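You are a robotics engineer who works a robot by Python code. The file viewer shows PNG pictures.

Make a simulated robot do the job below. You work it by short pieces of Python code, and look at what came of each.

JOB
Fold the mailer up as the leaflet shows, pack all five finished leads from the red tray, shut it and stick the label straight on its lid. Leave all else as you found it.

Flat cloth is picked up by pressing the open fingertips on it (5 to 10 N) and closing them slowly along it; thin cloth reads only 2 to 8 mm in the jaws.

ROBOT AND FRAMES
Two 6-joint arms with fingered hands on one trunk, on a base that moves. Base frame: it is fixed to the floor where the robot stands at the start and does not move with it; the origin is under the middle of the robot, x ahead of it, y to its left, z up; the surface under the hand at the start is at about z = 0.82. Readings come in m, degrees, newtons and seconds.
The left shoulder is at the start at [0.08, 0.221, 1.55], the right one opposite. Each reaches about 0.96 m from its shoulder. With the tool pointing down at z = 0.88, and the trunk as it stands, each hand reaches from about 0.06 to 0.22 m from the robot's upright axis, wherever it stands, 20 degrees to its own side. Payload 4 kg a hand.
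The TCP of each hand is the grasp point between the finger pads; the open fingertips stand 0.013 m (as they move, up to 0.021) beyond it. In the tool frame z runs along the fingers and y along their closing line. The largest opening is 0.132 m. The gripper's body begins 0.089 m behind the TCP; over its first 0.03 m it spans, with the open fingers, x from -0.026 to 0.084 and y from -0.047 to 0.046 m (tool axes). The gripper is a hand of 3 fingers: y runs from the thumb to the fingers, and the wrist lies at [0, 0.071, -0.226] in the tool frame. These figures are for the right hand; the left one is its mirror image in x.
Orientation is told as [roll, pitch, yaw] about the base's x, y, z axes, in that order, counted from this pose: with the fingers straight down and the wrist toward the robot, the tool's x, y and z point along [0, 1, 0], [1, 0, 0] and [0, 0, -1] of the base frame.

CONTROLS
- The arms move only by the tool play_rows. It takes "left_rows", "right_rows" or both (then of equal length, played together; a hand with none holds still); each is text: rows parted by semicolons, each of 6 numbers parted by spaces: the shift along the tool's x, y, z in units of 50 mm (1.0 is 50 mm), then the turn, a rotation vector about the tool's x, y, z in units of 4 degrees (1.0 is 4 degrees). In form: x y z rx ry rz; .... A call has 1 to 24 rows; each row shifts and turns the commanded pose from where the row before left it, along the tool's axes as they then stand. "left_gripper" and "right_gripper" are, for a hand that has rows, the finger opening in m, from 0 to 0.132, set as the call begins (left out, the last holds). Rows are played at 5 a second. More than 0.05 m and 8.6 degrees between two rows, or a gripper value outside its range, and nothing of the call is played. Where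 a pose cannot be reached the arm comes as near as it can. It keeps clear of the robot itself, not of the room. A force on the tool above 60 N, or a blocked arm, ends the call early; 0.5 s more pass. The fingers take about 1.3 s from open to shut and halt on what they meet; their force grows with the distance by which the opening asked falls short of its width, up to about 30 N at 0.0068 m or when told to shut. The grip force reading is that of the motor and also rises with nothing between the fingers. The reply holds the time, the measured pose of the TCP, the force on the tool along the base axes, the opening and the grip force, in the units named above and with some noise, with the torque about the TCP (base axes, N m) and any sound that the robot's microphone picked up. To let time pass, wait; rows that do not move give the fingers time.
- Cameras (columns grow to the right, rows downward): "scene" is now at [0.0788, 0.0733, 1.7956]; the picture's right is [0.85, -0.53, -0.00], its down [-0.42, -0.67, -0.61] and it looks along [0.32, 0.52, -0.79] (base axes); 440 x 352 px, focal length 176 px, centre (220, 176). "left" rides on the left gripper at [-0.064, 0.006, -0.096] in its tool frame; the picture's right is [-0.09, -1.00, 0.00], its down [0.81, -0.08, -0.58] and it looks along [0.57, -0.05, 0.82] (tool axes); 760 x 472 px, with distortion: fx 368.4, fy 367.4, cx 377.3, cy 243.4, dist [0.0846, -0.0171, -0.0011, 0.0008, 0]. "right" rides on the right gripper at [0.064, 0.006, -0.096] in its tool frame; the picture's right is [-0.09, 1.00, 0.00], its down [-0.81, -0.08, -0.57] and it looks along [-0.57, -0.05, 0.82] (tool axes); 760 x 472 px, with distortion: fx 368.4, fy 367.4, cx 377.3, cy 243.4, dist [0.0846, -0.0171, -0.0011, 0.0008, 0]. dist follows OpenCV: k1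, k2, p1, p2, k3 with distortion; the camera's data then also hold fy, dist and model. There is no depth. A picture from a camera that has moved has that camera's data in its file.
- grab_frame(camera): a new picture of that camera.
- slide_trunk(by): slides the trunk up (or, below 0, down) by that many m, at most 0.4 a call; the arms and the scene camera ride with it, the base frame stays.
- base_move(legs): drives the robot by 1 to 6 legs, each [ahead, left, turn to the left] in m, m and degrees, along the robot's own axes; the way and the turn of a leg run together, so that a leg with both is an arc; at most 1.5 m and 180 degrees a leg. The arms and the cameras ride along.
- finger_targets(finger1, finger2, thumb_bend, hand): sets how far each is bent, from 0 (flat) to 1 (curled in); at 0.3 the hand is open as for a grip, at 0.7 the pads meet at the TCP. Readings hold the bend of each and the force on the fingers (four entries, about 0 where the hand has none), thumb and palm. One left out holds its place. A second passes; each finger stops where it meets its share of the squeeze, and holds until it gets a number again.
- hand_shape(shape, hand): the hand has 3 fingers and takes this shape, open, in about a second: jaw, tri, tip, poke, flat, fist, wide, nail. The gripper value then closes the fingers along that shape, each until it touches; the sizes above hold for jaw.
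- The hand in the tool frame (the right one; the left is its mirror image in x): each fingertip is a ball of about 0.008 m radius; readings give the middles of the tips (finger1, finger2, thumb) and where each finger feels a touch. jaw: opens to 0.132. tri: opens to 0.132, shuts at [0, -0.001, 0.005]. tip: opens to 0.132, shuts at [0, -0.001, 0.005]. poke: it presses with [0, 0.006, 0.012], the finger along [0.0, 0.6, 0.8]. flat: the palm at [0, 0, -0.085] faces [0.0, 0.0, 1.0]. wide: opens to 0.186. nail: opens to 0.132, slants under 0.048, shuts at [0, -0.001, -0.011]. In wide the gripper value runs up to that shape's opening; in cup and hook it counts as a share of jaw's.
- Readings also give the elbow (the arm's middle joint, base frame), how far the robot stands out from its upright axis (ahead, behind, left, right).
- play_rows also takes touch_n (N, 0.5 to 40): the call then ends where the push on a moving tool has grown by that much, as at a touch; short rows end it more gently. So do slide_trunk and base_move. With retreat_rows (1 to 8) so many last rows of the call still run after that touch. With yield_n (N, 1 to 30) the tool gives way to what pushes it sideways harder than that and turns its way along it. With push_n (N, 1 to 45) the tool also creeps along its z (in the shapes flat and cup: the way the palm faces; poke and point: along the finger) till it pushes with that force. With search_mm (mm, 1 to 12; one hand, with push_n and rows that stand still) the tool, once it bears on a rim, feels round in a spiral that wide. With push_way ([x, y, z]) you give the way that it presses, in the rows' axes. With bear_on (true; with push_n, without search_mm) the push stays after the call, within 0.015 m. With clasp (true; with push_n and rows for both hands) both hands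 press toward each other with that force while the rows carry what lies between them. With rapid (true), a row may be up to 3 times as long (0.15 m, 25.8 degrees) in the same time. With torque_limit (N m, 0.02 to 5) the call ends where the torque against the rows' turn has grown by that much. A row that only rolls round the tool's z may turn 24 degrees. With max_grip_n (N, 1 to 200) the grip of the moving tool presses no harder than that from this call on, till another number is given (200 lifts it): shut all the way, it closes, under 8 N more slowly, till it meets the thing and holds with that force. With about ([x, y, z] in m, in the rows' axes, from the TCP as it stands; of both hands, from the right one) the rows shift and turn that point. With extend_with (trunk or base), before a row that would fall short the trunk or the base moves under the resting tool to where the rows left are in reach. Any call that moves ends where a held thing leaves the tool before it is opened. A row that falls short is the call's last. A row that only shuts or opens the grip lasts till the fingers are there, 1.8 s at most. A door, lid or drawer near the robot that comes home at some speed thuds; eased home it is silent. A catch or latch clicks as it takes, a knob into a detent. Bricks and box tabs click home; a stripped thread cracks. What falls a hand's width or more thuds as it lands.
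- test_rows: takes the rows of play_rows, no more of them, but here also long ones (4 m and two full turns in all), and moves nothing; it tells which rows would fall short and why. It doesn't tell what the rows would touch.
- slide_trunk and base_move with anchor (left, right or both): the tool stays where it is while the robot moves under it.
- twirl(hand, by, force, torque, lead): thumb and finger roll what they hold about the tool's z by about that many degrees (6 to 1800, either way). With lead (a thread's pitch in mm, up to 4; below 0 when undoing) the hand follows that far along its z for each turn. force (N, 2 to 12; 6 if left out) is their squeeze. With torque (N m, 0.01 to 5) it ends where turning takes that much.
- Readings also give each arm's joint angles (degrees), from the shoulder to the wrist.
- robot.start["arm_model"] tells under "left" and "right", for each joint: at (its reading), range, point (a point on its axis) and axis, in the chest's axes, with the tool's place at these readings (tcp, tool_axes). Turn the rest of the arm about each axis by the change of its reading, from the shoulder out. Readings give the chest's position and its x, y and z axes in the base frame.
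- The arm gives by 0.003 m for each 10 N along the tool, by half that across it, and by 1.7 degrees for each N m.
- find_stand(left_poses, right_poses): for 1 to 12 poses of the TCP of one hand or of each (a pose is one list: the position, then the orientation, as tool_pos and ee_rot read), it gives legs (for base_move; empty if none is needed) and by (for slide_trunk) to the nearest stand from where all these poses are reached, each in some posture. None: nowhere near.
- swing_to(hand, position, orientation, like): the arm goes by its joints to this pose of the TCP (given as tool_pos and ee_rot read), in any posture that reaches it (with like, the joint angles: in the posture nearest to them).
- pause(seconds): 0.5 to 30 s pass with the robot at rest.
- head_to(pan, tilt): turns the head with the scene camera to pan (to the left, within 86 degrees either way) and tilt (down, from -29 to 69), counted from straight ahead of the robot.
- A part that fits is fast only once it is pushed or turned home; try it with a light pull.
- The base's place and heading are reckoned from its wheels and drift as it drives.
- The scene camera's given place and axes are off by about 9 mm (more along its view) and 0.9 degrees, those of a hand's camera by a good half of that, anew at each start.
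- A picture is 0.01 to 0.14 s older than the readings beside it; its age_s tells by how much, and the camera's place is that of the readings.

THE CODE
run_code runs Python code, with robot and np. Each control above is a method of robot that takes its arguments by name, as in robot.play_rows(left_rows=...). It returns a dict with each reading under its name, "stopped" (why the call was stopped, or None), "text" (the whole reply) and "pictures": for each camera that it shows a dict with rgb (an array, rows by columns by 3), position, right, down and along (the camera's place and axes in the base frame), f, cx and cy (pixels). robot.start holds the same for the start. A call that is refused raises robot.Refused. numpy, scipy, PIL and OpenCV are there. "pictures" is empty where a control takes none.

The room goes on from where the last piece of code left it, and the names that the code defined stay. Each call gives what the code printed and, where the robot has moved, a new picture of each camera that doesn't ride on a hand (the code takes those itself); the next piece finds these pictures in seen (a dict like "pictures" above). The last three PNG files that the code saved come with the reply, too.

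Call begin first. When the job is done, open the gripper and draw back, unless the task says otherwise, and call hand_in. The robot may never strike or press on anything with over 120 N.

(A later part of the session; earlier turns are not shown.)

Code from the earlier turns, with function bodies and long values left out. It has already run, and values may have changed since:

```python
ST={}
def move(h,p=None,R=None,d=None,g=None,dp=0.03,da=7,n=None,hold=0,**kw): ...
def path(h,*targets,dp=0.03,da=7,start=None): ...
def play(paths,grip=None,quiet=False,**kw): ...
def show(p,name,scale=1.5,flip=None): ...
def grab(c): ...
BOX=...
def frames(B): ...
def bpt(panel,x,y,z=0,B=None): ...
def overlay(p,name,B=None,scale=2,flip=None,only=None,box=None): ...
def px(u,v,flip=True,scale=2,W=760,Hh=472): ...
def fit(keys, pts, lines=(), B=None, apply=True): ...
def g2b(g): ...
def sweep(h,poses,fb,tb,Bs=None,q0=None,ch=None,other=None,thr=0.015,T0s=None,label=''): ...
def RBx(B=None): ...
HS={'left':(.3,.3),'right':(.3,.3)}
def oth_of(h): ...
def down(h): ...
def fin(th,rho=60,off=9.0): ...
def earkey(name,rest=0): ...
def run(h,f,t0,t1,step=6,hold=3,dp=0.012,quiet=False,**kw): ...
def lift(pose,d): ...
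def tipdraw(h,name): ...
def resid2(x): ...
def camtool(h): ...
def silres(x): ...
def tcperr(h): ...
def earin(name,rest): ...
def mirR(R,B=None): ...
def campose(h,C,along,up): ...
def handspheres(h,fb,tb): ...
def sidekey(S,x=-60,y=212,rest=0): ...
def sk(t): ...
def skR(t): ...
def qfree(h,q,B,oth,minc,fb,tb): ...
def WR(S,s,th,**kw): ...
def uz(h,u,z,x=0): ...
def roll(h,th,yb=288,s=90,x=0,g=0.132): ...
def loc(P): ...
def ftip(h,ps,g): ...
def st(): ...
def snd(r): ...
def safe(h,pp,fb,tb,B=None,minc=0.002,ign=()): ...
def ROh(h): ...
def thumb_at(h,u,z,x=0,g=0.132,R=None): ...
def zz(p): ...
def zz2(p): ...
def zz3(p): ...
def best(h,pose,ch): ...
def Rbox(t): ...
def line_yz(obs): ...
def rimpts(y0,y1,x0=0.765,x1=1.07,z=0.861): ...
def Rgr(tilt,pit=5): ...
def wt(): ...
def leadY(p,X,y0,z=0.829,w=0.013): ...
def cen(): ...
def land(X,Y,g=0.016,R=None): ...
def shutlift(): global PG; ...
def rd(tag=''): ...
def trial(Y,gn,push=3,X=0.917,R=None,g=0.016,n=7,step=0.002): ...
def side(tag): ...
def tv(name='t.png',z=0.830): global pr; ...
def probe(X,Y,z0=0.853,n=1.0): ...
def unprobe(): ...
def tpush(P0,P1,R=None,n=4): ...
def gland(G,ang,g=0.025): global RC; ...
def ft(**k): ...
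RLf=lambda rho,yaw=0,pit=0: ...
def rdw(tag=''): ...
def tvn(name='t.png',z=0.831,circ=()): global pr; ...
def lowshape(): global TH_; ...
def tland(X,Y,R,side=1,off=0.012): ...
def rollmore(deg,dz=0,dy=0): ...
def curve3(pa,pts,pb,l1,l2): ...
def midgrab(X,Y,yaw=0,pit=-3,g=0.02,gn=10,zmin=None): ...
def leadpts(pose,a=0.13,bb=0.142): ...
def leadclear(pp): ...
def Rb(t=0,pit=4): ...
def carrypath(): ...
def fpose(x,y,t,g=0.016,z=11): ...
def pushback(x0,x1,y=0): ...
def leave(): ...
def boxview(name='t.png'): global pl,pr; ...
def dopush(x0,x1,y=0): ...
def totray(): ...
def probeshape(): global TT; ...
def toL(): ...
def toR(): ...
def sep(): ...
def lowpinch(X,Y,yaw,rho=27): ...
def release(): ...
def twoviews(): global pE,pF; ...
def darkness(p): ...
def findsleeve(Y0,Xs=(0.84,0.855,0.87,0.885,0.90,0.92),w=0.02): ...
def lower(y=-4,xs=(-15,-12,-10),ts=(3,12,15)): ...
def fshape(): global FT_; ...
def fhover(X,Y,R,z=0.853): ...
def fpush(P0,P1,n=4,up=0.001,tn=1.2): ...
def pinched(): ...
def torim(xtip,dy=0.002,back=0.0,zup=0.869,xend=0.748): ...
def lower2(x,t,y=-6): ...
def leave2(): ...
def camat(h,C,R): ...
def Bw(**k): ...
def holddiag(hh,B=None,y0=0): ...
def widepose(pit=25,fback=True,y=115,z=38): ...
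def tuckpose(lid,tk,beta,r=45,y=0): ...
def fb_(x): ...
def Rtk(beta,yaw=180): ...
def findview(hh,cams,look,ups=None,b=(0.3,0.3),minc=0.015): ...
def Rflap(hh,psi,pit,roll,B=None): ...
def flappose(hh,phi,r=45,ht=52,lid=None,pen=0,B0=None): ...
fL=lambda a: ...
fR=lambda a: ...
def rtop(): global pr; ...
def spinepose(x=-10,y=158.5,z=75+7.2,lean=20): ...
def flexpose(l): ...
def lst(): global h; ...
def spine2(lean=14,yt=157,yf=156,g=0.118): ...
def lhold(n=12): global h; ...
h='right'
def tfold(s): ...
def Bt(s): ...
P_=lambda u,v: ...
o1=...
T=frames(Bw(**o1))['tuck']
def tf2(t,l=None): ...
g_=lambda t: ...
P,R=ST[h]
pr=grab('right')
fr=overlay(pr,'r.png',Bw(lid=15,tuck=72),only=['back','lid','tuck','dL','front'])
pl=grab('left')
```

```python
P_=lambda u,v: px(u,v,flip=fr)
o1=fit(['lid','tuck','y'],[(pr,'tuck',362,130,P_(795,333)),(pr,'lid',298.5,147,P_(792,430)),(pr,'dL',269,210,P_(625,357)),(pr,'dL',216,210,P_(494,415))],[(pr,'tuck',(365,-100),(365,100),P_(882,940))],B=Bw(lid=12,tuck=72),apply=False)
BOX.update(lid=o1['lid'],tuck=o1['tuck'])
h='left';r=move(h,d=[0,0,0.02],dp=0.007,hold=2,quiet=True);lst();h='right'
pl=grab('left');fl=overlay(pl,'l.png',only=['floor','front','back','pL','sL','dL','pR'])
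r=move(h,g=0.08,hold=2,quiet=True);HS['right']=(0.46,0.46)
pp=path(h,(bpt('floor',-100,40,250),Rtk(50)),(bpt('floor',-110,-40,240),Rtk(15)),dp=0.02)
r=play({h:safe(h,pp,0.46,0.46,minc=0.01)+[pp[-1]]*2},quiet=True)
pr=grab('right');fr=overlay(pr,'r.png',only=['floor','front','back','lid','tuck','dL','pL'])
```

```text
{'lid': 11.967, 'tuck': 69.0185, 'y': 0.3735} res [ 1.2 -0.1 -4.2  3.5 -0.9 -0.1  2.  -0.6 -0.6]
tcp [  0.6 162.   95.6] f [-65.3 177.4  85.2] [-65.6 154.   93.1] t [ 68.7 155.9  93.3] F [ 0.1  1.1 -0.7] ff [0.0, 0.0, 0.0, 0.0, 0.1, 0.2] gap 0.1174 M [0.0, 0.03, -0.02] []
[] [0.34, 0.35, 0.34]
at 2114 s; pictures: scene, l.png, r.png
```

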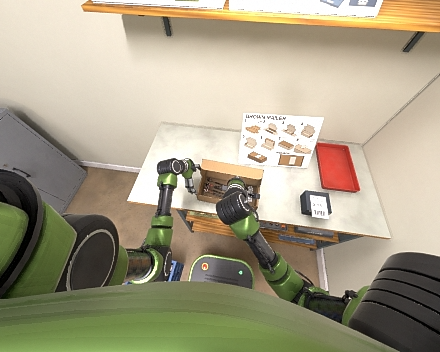

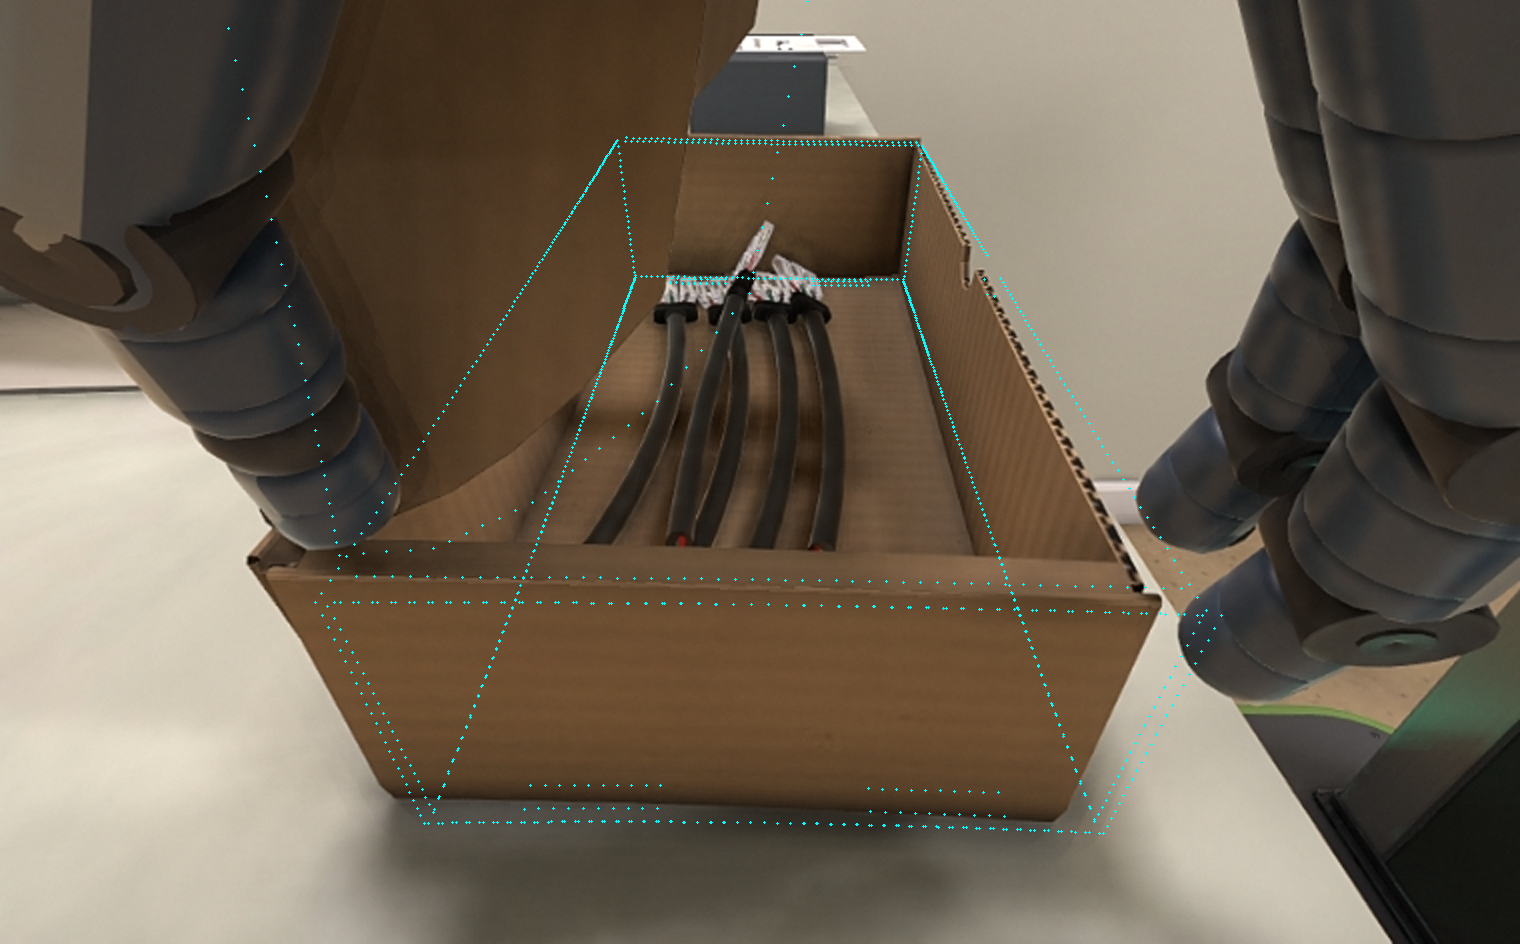

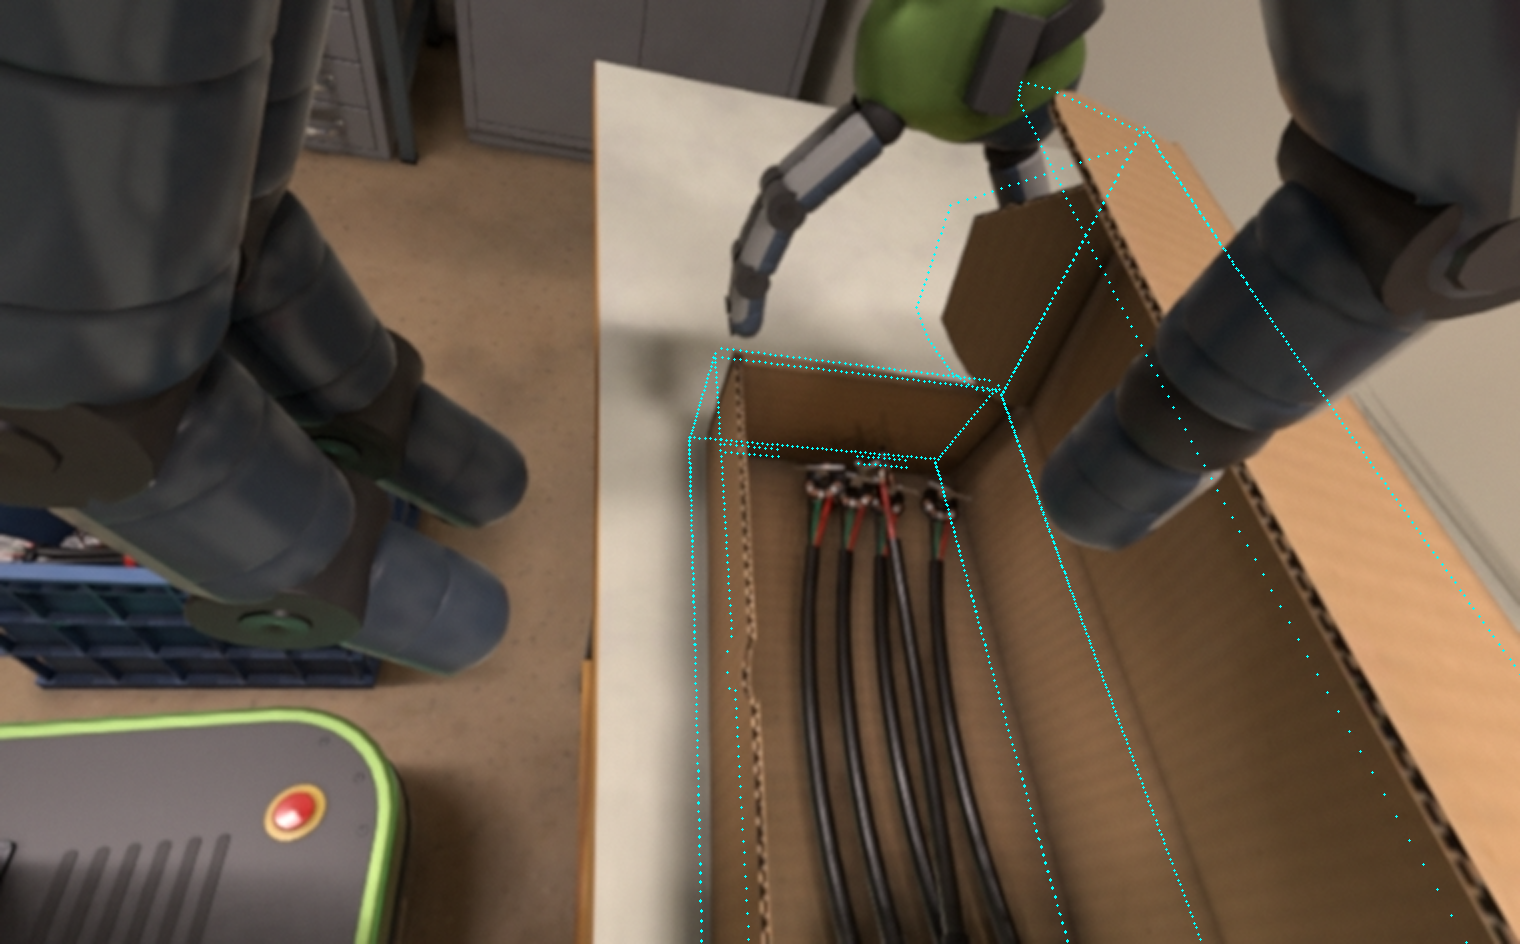

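```python
L_=lambda u,v: px(u,v,flip=fl);R_=lambda u,v: px(u,v,flip=fr)
o1=fit(['x','y','a'],[(pl,'front',-148.5,154,L_(1140,588)),(pl,'floor',78,157.5,L_(393,797)),(pl,'floor',-78,157.5,L_(1060,820)),(pl,'front',-148.5,-154,L_(920,143))],[],apply=False)
o2=fit(['x','y','a','lid','tuck'],[(pr,'front',-148.5,154,R_(737,355)),(pr,'dL',269,210,R_(975,215)),(pr,'dL',216,210,R_(942,318)),(pr,'lid',298.5,147,R_(1178,146)),(pr,'front',-148.5,10,R_(752,637))],[(pr,'front',(-148.5,-100),(-148.5,100),R_(766,940)),(pr,'tuck',(365,-100),(365,100),R_(1505,940)),(pr,'tuck',(365,-100),(365,100),R_(1120,238)),(pr,'back',(149.5,-100),(149.5,100),R_(1213,940))],apply=False)
overlay(pl,'l.png',Bw(**dict(o2,**o1)),only=['floor','front','back','pL','sL','dL','pR']);overlay(pr,'r.png',Bw(**o2),only=['floor','front','back','lid','tuck','dL','pL'])
```

```text
{'x': 0.6538, 'y': 0.3736, 'a': -4.0346} res [-0.8 -2.1  0.3  1.2  0.3  0.5  1.  -0.6]
{'x': 0.6561, 'y': 0.376, 'a': -4.3701, 'lid': 12.203, 'tuck': 67.2135} res [-1.2 -1.2 -1.6 -0.1  0.2  0.8  1.1  3.  -0.  -0.7  0.4  0.3 -0.4 -0.1]
at 2114 s; pictures: l.png, r.png
```

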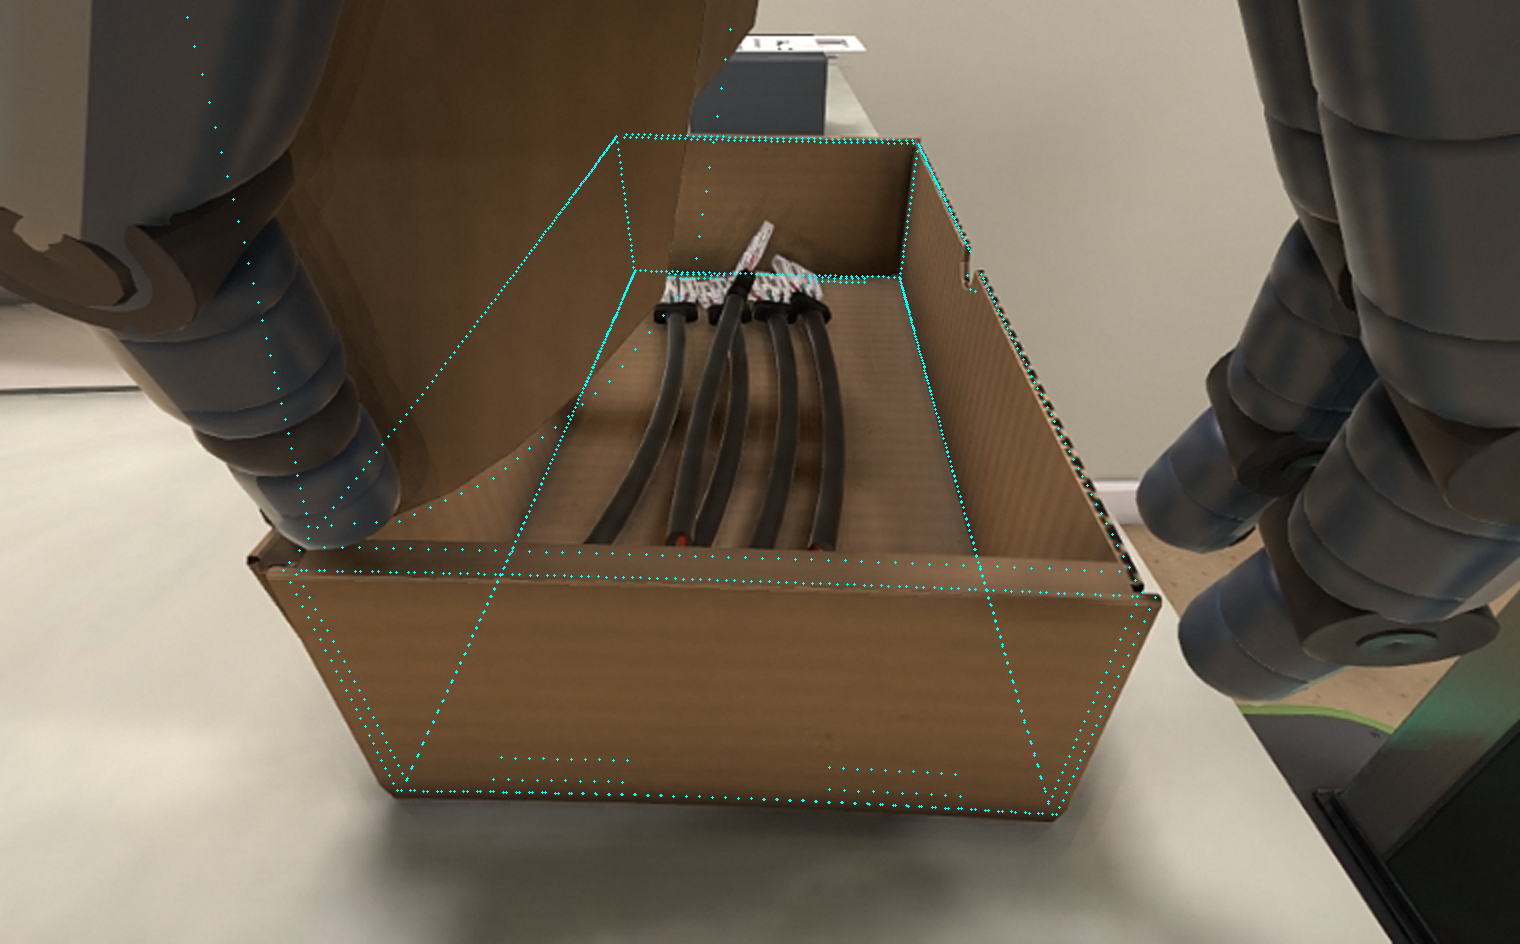

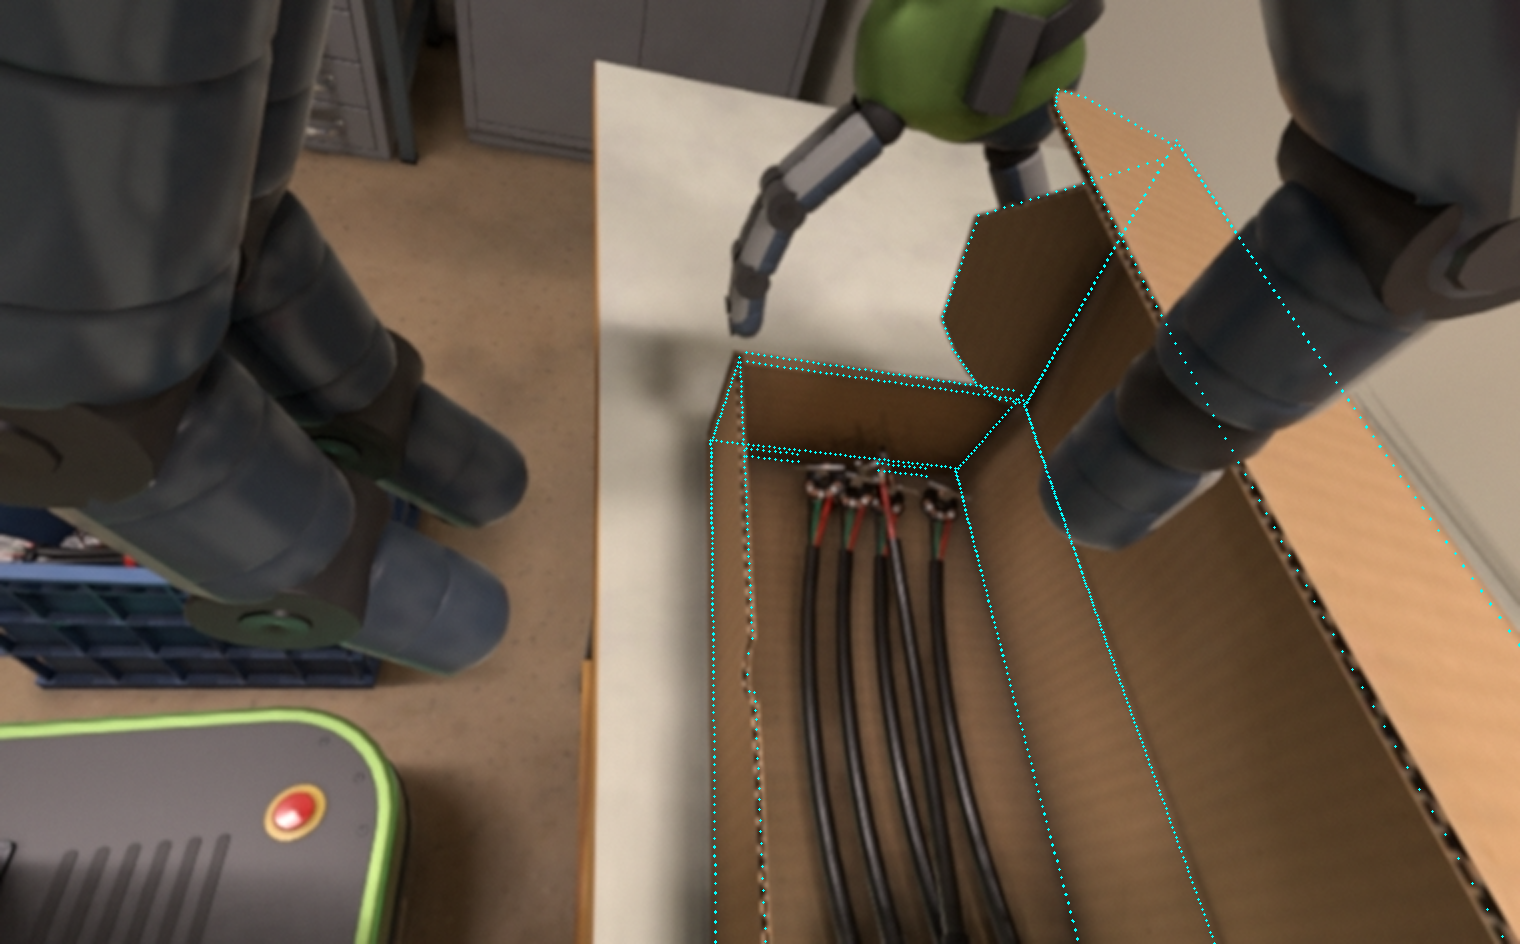

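```python
o1=fit(['x','y','a','back'],[(pl,'front',-148.5,154,L_(1140,588)),(pl,'floor',78,157.5,L_(393,797)),(pl,'floor',-78,157.5,L_(1060,820)),(pl,'front',-148.5,-154,L_(920,143)),(pl,'back',149.5,154,L_(256,560))],[],apply=False)
o2=fit(['x','y','a','lid','tuck'],[(pr,'front',-148.5,154,R_(737,355)),(pr,'dL',269,210,R_(975,215)),(pr,'dL',216,210,R_(942,318)),(pr,'lid',298.5,147,R_(1178,146)),(pr,'front',-148.5,10,R_(752,637))],[(pr,'front',(-148.5,-100),(-148.5,100),R_(766,940)),(pr,'tuck',(365,-100),(365,100),R_(1505,940)),(pr,'tuck',(365,-100),(365,100),R_(1120,238)),(pr,'back',(149.5,-100),(149.5,100),R_(1213,940))],B=Bw(back=o1['back']),apply=False)
BOX.update(o2);BOX['back']=o1['back']
overlay(pl,'l.png',Bw(**o1),only=['floor','front','back','pL','sL','dL','pR']);overlay(pr,'r.png',only=['floor','front','back','lid','tuck','dL','pL'])
```

```text
{'x': 0.6536, 'y': 0.3734, 'a': -4.1389, 'back': 84.0742} res [-0.6 -1.9  0.1  2.   0.5  0.7  0.5 -0.6 -0.  -0.5]
{'x': 0.6556, 'y': 0.3773, 'a': -4.0115, 'lid': 18.2238, 'tuck': 66.5942} res [ 0.4 -0.4 -2.5 -2.1 -1.9 -0.4  1.3  2.6  0.9  0.4  0.5 -0.2  0.2 -4.6]
at 2114 s; pictures: l.png, r.png
```

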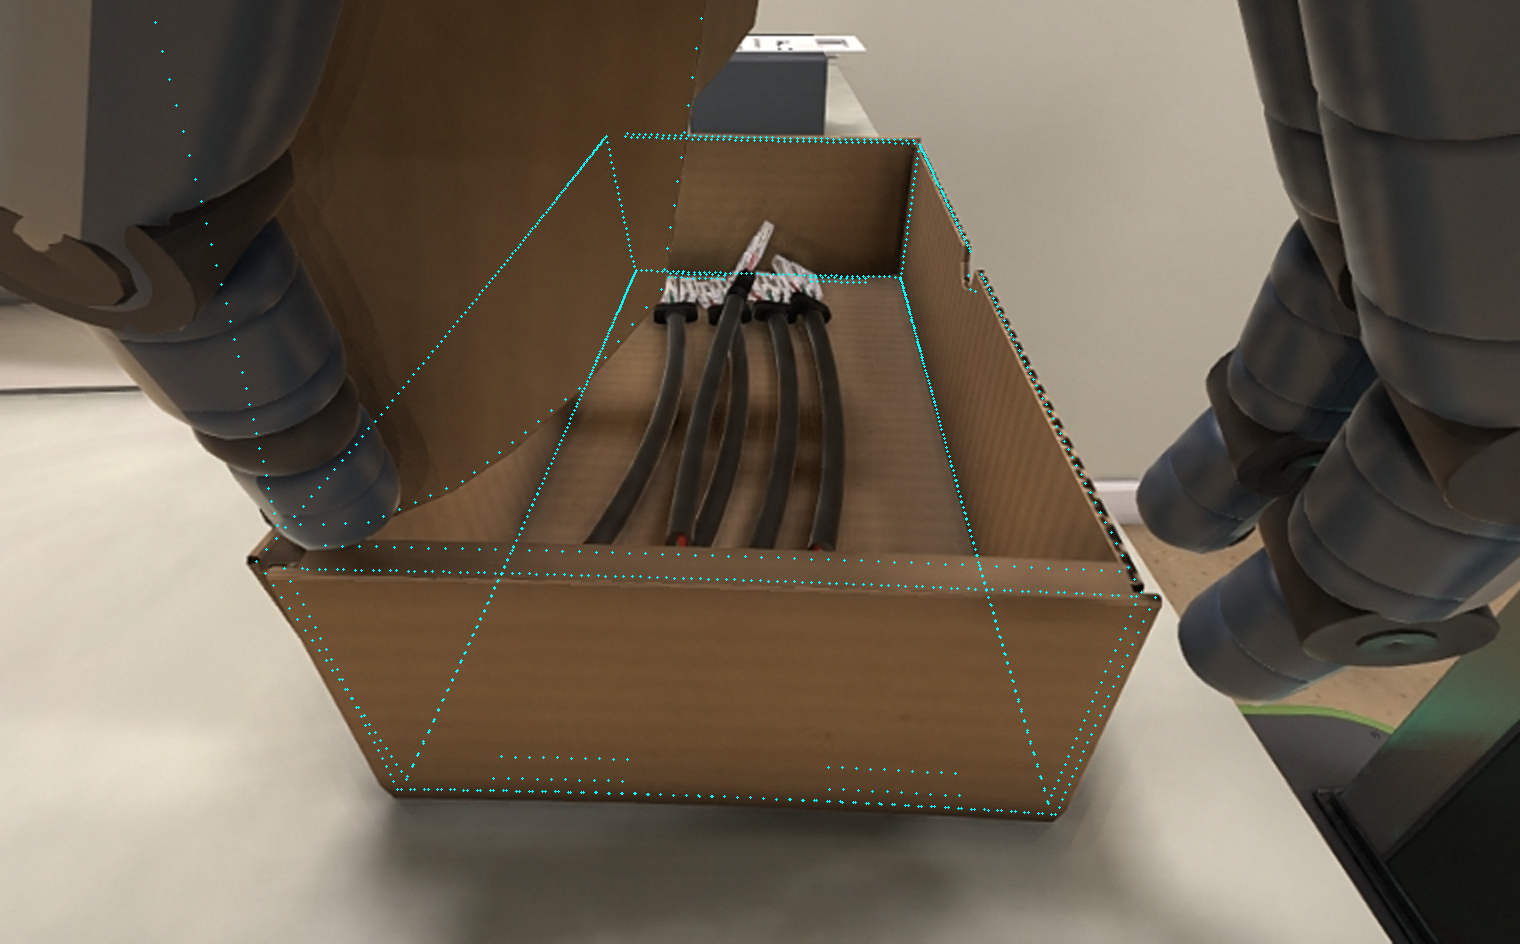

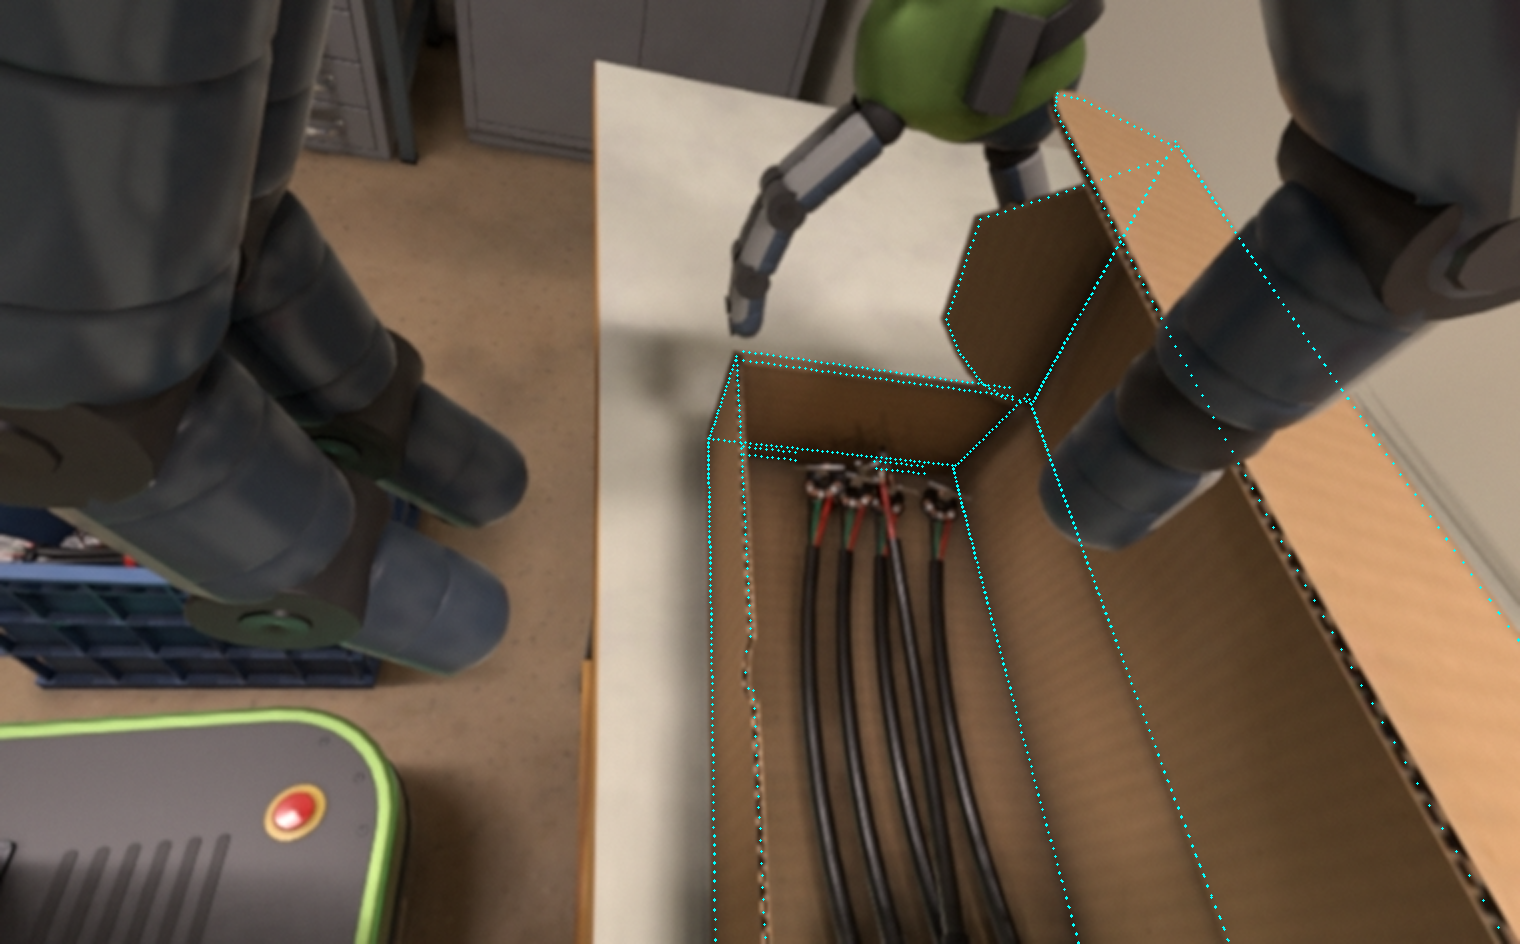

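```python
BR=Bw(x=0.6555,y=0.3758,a=-4.15,back=85.5,lid=16.3,tuck=67)
BOX.update(x=0.6536,y=0.3734,a=-4.14)
SP=spine2(lean=18,yt=155.3,yf=154.3)
def lhold(n=12,y=154.8):
    global h
    h='left'
    r=move(h,SP[0]+[0,0,0.008],SP[1],dp=0.006,hold=2,quiet=True)
    t=loc((wt()[1]+wt()[2])/2);print(t)
    r=move(h,d=RBx(BOX)@[-t[0]/1000,(y-t[1])/1000,-0.013],dp=0.002,touch_n=1.5,quiet=True)
    r=move(h,hold=7,push_n=n,bear_on=True,push_way=down(h),quiet=True);lst();h='right'
lhold(16)
plS=grab('left');overlay(plS,'l.png',Bw(back=84),only=['floor','front','back','pL','sL','pR'])
BOX.update(BR)
GC=0.08;FC=np.array([0,GC/2+0.008,0.005]);TC=np.array([0,-GC/2-0.009,0.004]);YC=70
def Bc(th,ph=None):
    ph=np.interp(th,[11.8,30,50,58,75],[67,83,99,103,103]) if ph is None else ph
    return Bw(lid=th+90-BOX['back'],tuck=ph)
def cpose(th,ph=None,off=0,beta=None,rf=42):
    R=Rtk(np.interp(th,[11.8,40,70],[-22,-4,6]) if beta is None else beta)
    return bpt('tuck',298.5+rf,YC,-8.7-off,Bc(th,ph))-R@FC,R
q=best('right',cpose(11.8),None)[0]
for th in (11.8,25,40,50,58,64,68,72):
    q=sweep('right',[cpose(th)],0.46,0.46,Bc(th),q0=q,other=oth_of('right'),thr=0.02,label='%g tip %s'%(th,loc(bpt('tuck',365,0,-1.5,Bc(th)))))
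```

```text
[  1.7 153.8  90.3]
!! stopped in row 7 (left hand): the force on the tool changed by as much as was asked; the commanded pose now lies on the row's line, as far along as the tool got
tcp [ -0.7 162.4  82.8] f [-66.5 178.1  72.3] [-69.1 154.4  80.1] t [ 67.3 155.8  80.6] F [ 0.7 -0.8 15.4] ff [0.0, 9.9, 0.0, 0.0, 5.0, 0.0] gap 0.1175 M [-0.14, 0.31, 0.07] []
[None, array([-73.2, 157.1,  72.2]), array([ 71.3, 155.3,  73.5])] [0.34, 0.34, 0.35]
11.8 tip [-13.2  -0.  233. ] right q [-31, 40, 66, -10, -90, -147] -> [-31, 40, 66, -10, -90, -147] margin 25 minq2 40 bad [] | f_tip/tuck 0@0, f_mid/tuck 19@0
25 tip [-45.7  -0.  193.6] right q [-35, 29, 79, -16, -88, -144] -> [-35, 29, 79, -16, -88, -144] margin 27 minq2 29 bad [] | f_tip/tuck 0@0
40 tip [-64.7  -0.  144.4] right q [-40, 20, 87, -24, -81, -138] -> [-40, 20, 87, -24, -81, -138] margin 34 minq2 20 bad [] | f_tip/tuck 0@0, t_tip/lid 19@0
50 tip [-67.4   0.  112.3] right q [-42, 17, 87, -28, -76, -135] -> [-42, 17, 87, -28, -76, -135] margin 37 minq2 17 bad [] | f_tip/tuck 0@0, t_tip/lid 11@0, f_mid/tuck 19@0
58 tip [-67.2  -0.   89.3] right q [-43, 15, 86, -31, -72, -131] -> [-43, 15, 86, -31, -72, -131] margin 41 minq2 15 bad [] | f_tip/tuck 0@0, t_tip/lid 4@0, f_mid/tuck 17@0
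64 tip [-68.1   0.   73.6] right q [-44, 13, 85, -33, -70, -129] -> [-44, 13, 85, -33, -70, -129] margin 43 minq2 13 bad [] | t_tip/lid -2@0, f_tip/tuck 0@0, f_mid/tuck 16@0, t_mid/lid 16@0, f_tip/front 19@0
68 tip [-67.8  -0.   63.1] right q [-45, 13, 85, -35, -68, -127] -> [-45, 13, 85, -35, -68, -127] margin 45 minq2 13 bad [] | t_tip/lid -5@0, f_tip/tuck 0@0, f_tip/front 9@0, t_mid/lid 13@0, f_mid/tuck 15@0
72 tip [-66.8  -0.   52.7] right q [-45, 12, 83, -36, -66, -125] -> [-45, 12, 83, -36, -66, -125] margin 47 minq2 12 bad [] | t_tip/lid -6@0, f_tip/front -1@0, f_tip/tuck 0@0, t_mid/lid 8@0, f_mid/tuck 14@0, f_mid/front 15@0, f_mid/lid 19@0
at 2119 s; pictures: scene, l.png
```

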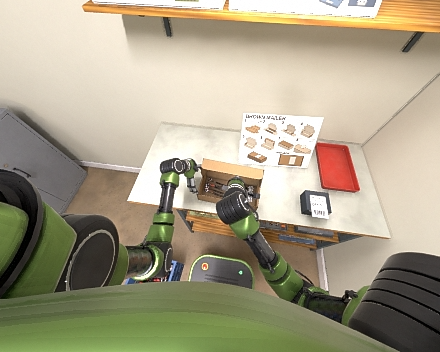

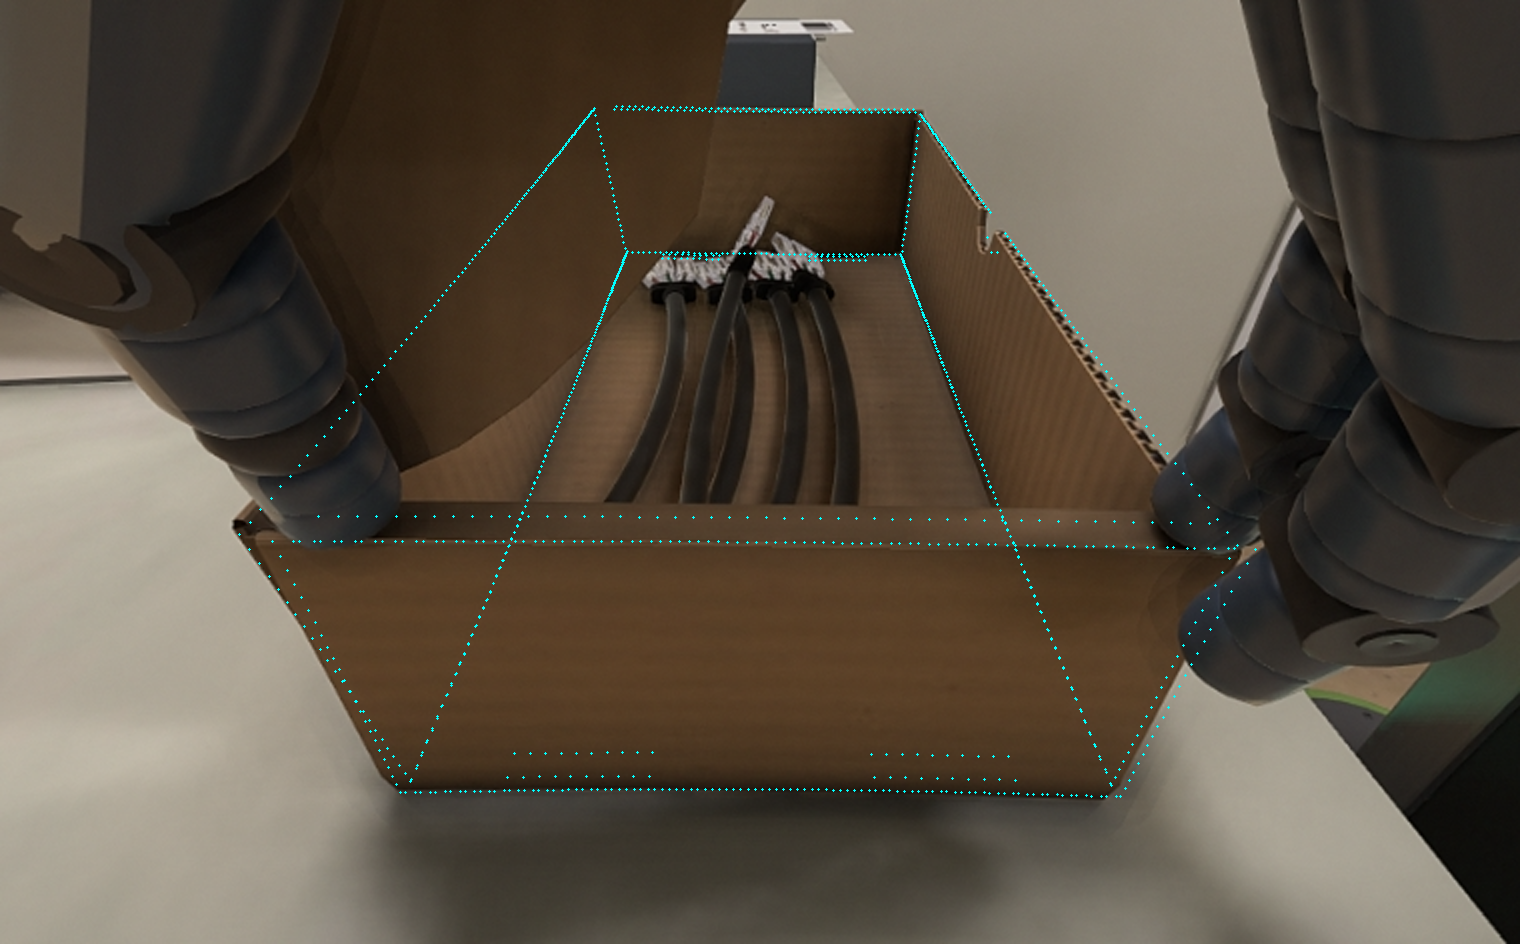

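```python
def cpose(th,ph=None,off=0,beta=None,rf=40):
    R=Rtk(np.interp(th,[11.8,40,55,70],[-22,-4,5,12]) if beta is None else beta)
    return bpt('tuck',298.5+rf,YC,-8.7-off,Bc(th,ph))-R@FC,R
h='right'
a=cpose(11.8,off=45)
pp=path(h,(bpt('floor',-90,20,330),Rtk(0)),(a[0]+[-0.01,0,0.02],a[1]),a,cpose(11.8,off=8),dp=0.025)
sweep(h,pp,0.46,0.46,BOX,other=oth_of(h),thr=0.02)
r=play({h:safe(h,pp,0.46,0.46,minc=0.004)+[pp[-1]]},quiet=True);st()
r=move(h,*cpose(11.8),dp=0.004,touch_n=3,quiet=True)
r=run(h,cpose,11.8,35,step=2,hold=2,dp=0.01,touch_n=9,quiet=True);st()
pr=grab('right');fr=overlay(pr,'r.png',Bc(35),only=['floor','front','back','lid','tuck','dL','pL'])
```

```text
right q [-48, -3, 130, -37, -88, -141] -> [-31, 40, 65, -10, -91, -147] margin 7 minq2 -3 bad [] | f_tip/tuck 8@14
tcp [ 61.   68.4 229.2] f [ 14.4  57.3 242.6] [ 15.6  80.  241.6] t [104.4  68.5 206.3] F [ 0.4 -0.5  0.6] ff [0.1, 0.0, 0.0, 0.0, 0.1, 0.0] gap 0.0791 M [0.01, -0.03, -0.03] []
mean [-0.49  0.43 15.22] [-1.93  1.26  2.52]
tcp [  7.   69.  183.2] f [-42.3  57.  184.2] [-42.9  81.2 184. ] t [ 54.8  68.9 172. ] F [-1.5  1.2  2.6] ff [1.9, 1.4, 0.0, 0.1, 0.0, 0.1] gap 0.0815 M [-0.05, 0.11, -0.07] []
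at 2128 s; pictures: scene, r.png
```

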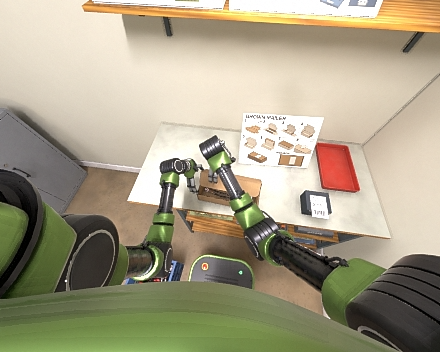

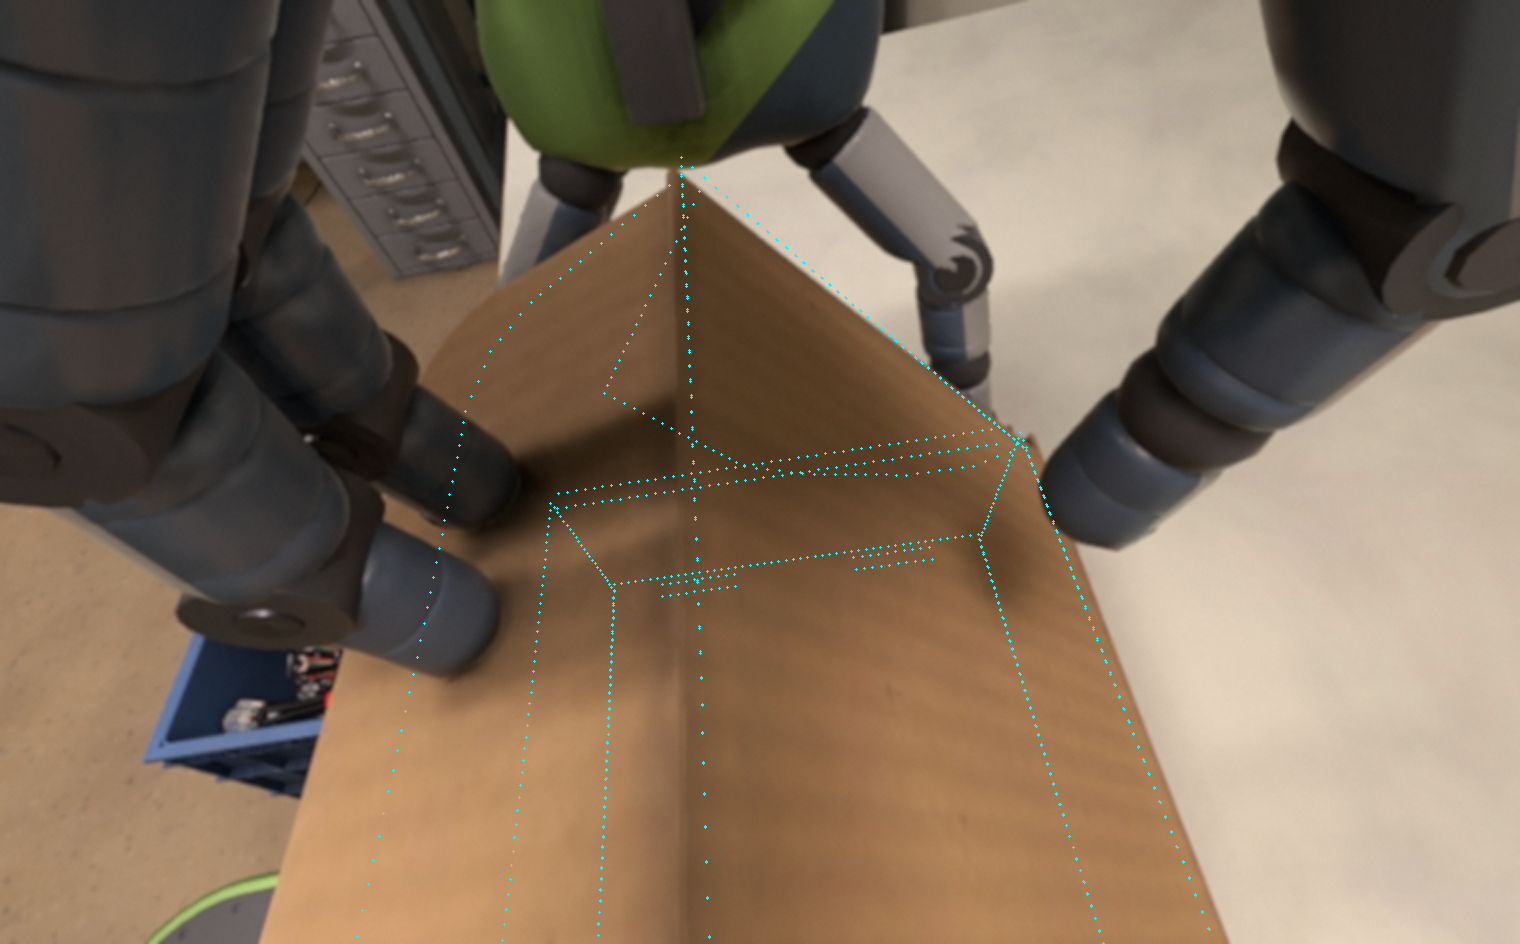

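```python
r=run(h,cpose,35,54,step=2,hold=2,dp=0.01,touch_n=9,quiet=True);st();lst()
pr=grab('right');fr=overlay(pr,'r.png',Bc(54),only=['floor','front','back','lid','tuck'])
pl=grab('left');fl=overlay(pl,'l.png',dict(Bc(54),x=0.6545,y=0.3734),only=['floor','front','back','lid','tuck'])
```

```text
mean [ 1.27  0.94 15.77] [-4.77 -0.42  3.54]
tcp [-17.2  70.3 133.9] f [-66.4  57.9 124.5] [-64.6  82.2 124.7] t [ 31.8  70.2 132.8] F [-5.9 -0.6  3.5] ff [3.4, 2.7, 0.0, 0.1, 0.1, 0.0] gap 0.0804 M [-0.06, 0.17, 0.05] []
tcp [ -2.8 159.7  82.8] f [-67.3 174.7  71.2] [-70.8 151.8  80.3] t [ 64.  152.3  80.5] F [ 1.6  0.8 16.4] ff [0.0, 11.6, 0.1, 0.1, 4.5, 0.0] gap 0.1168 M [-0.21, 0.48, 0.09] []
[None, array([-74.6, 154.6,  70.7]), array([ 67.1, 152.8,  72.4])] [0.35, 0.35, 0.35]
at 2131 s; pictures: scene, r.png, l.png
```

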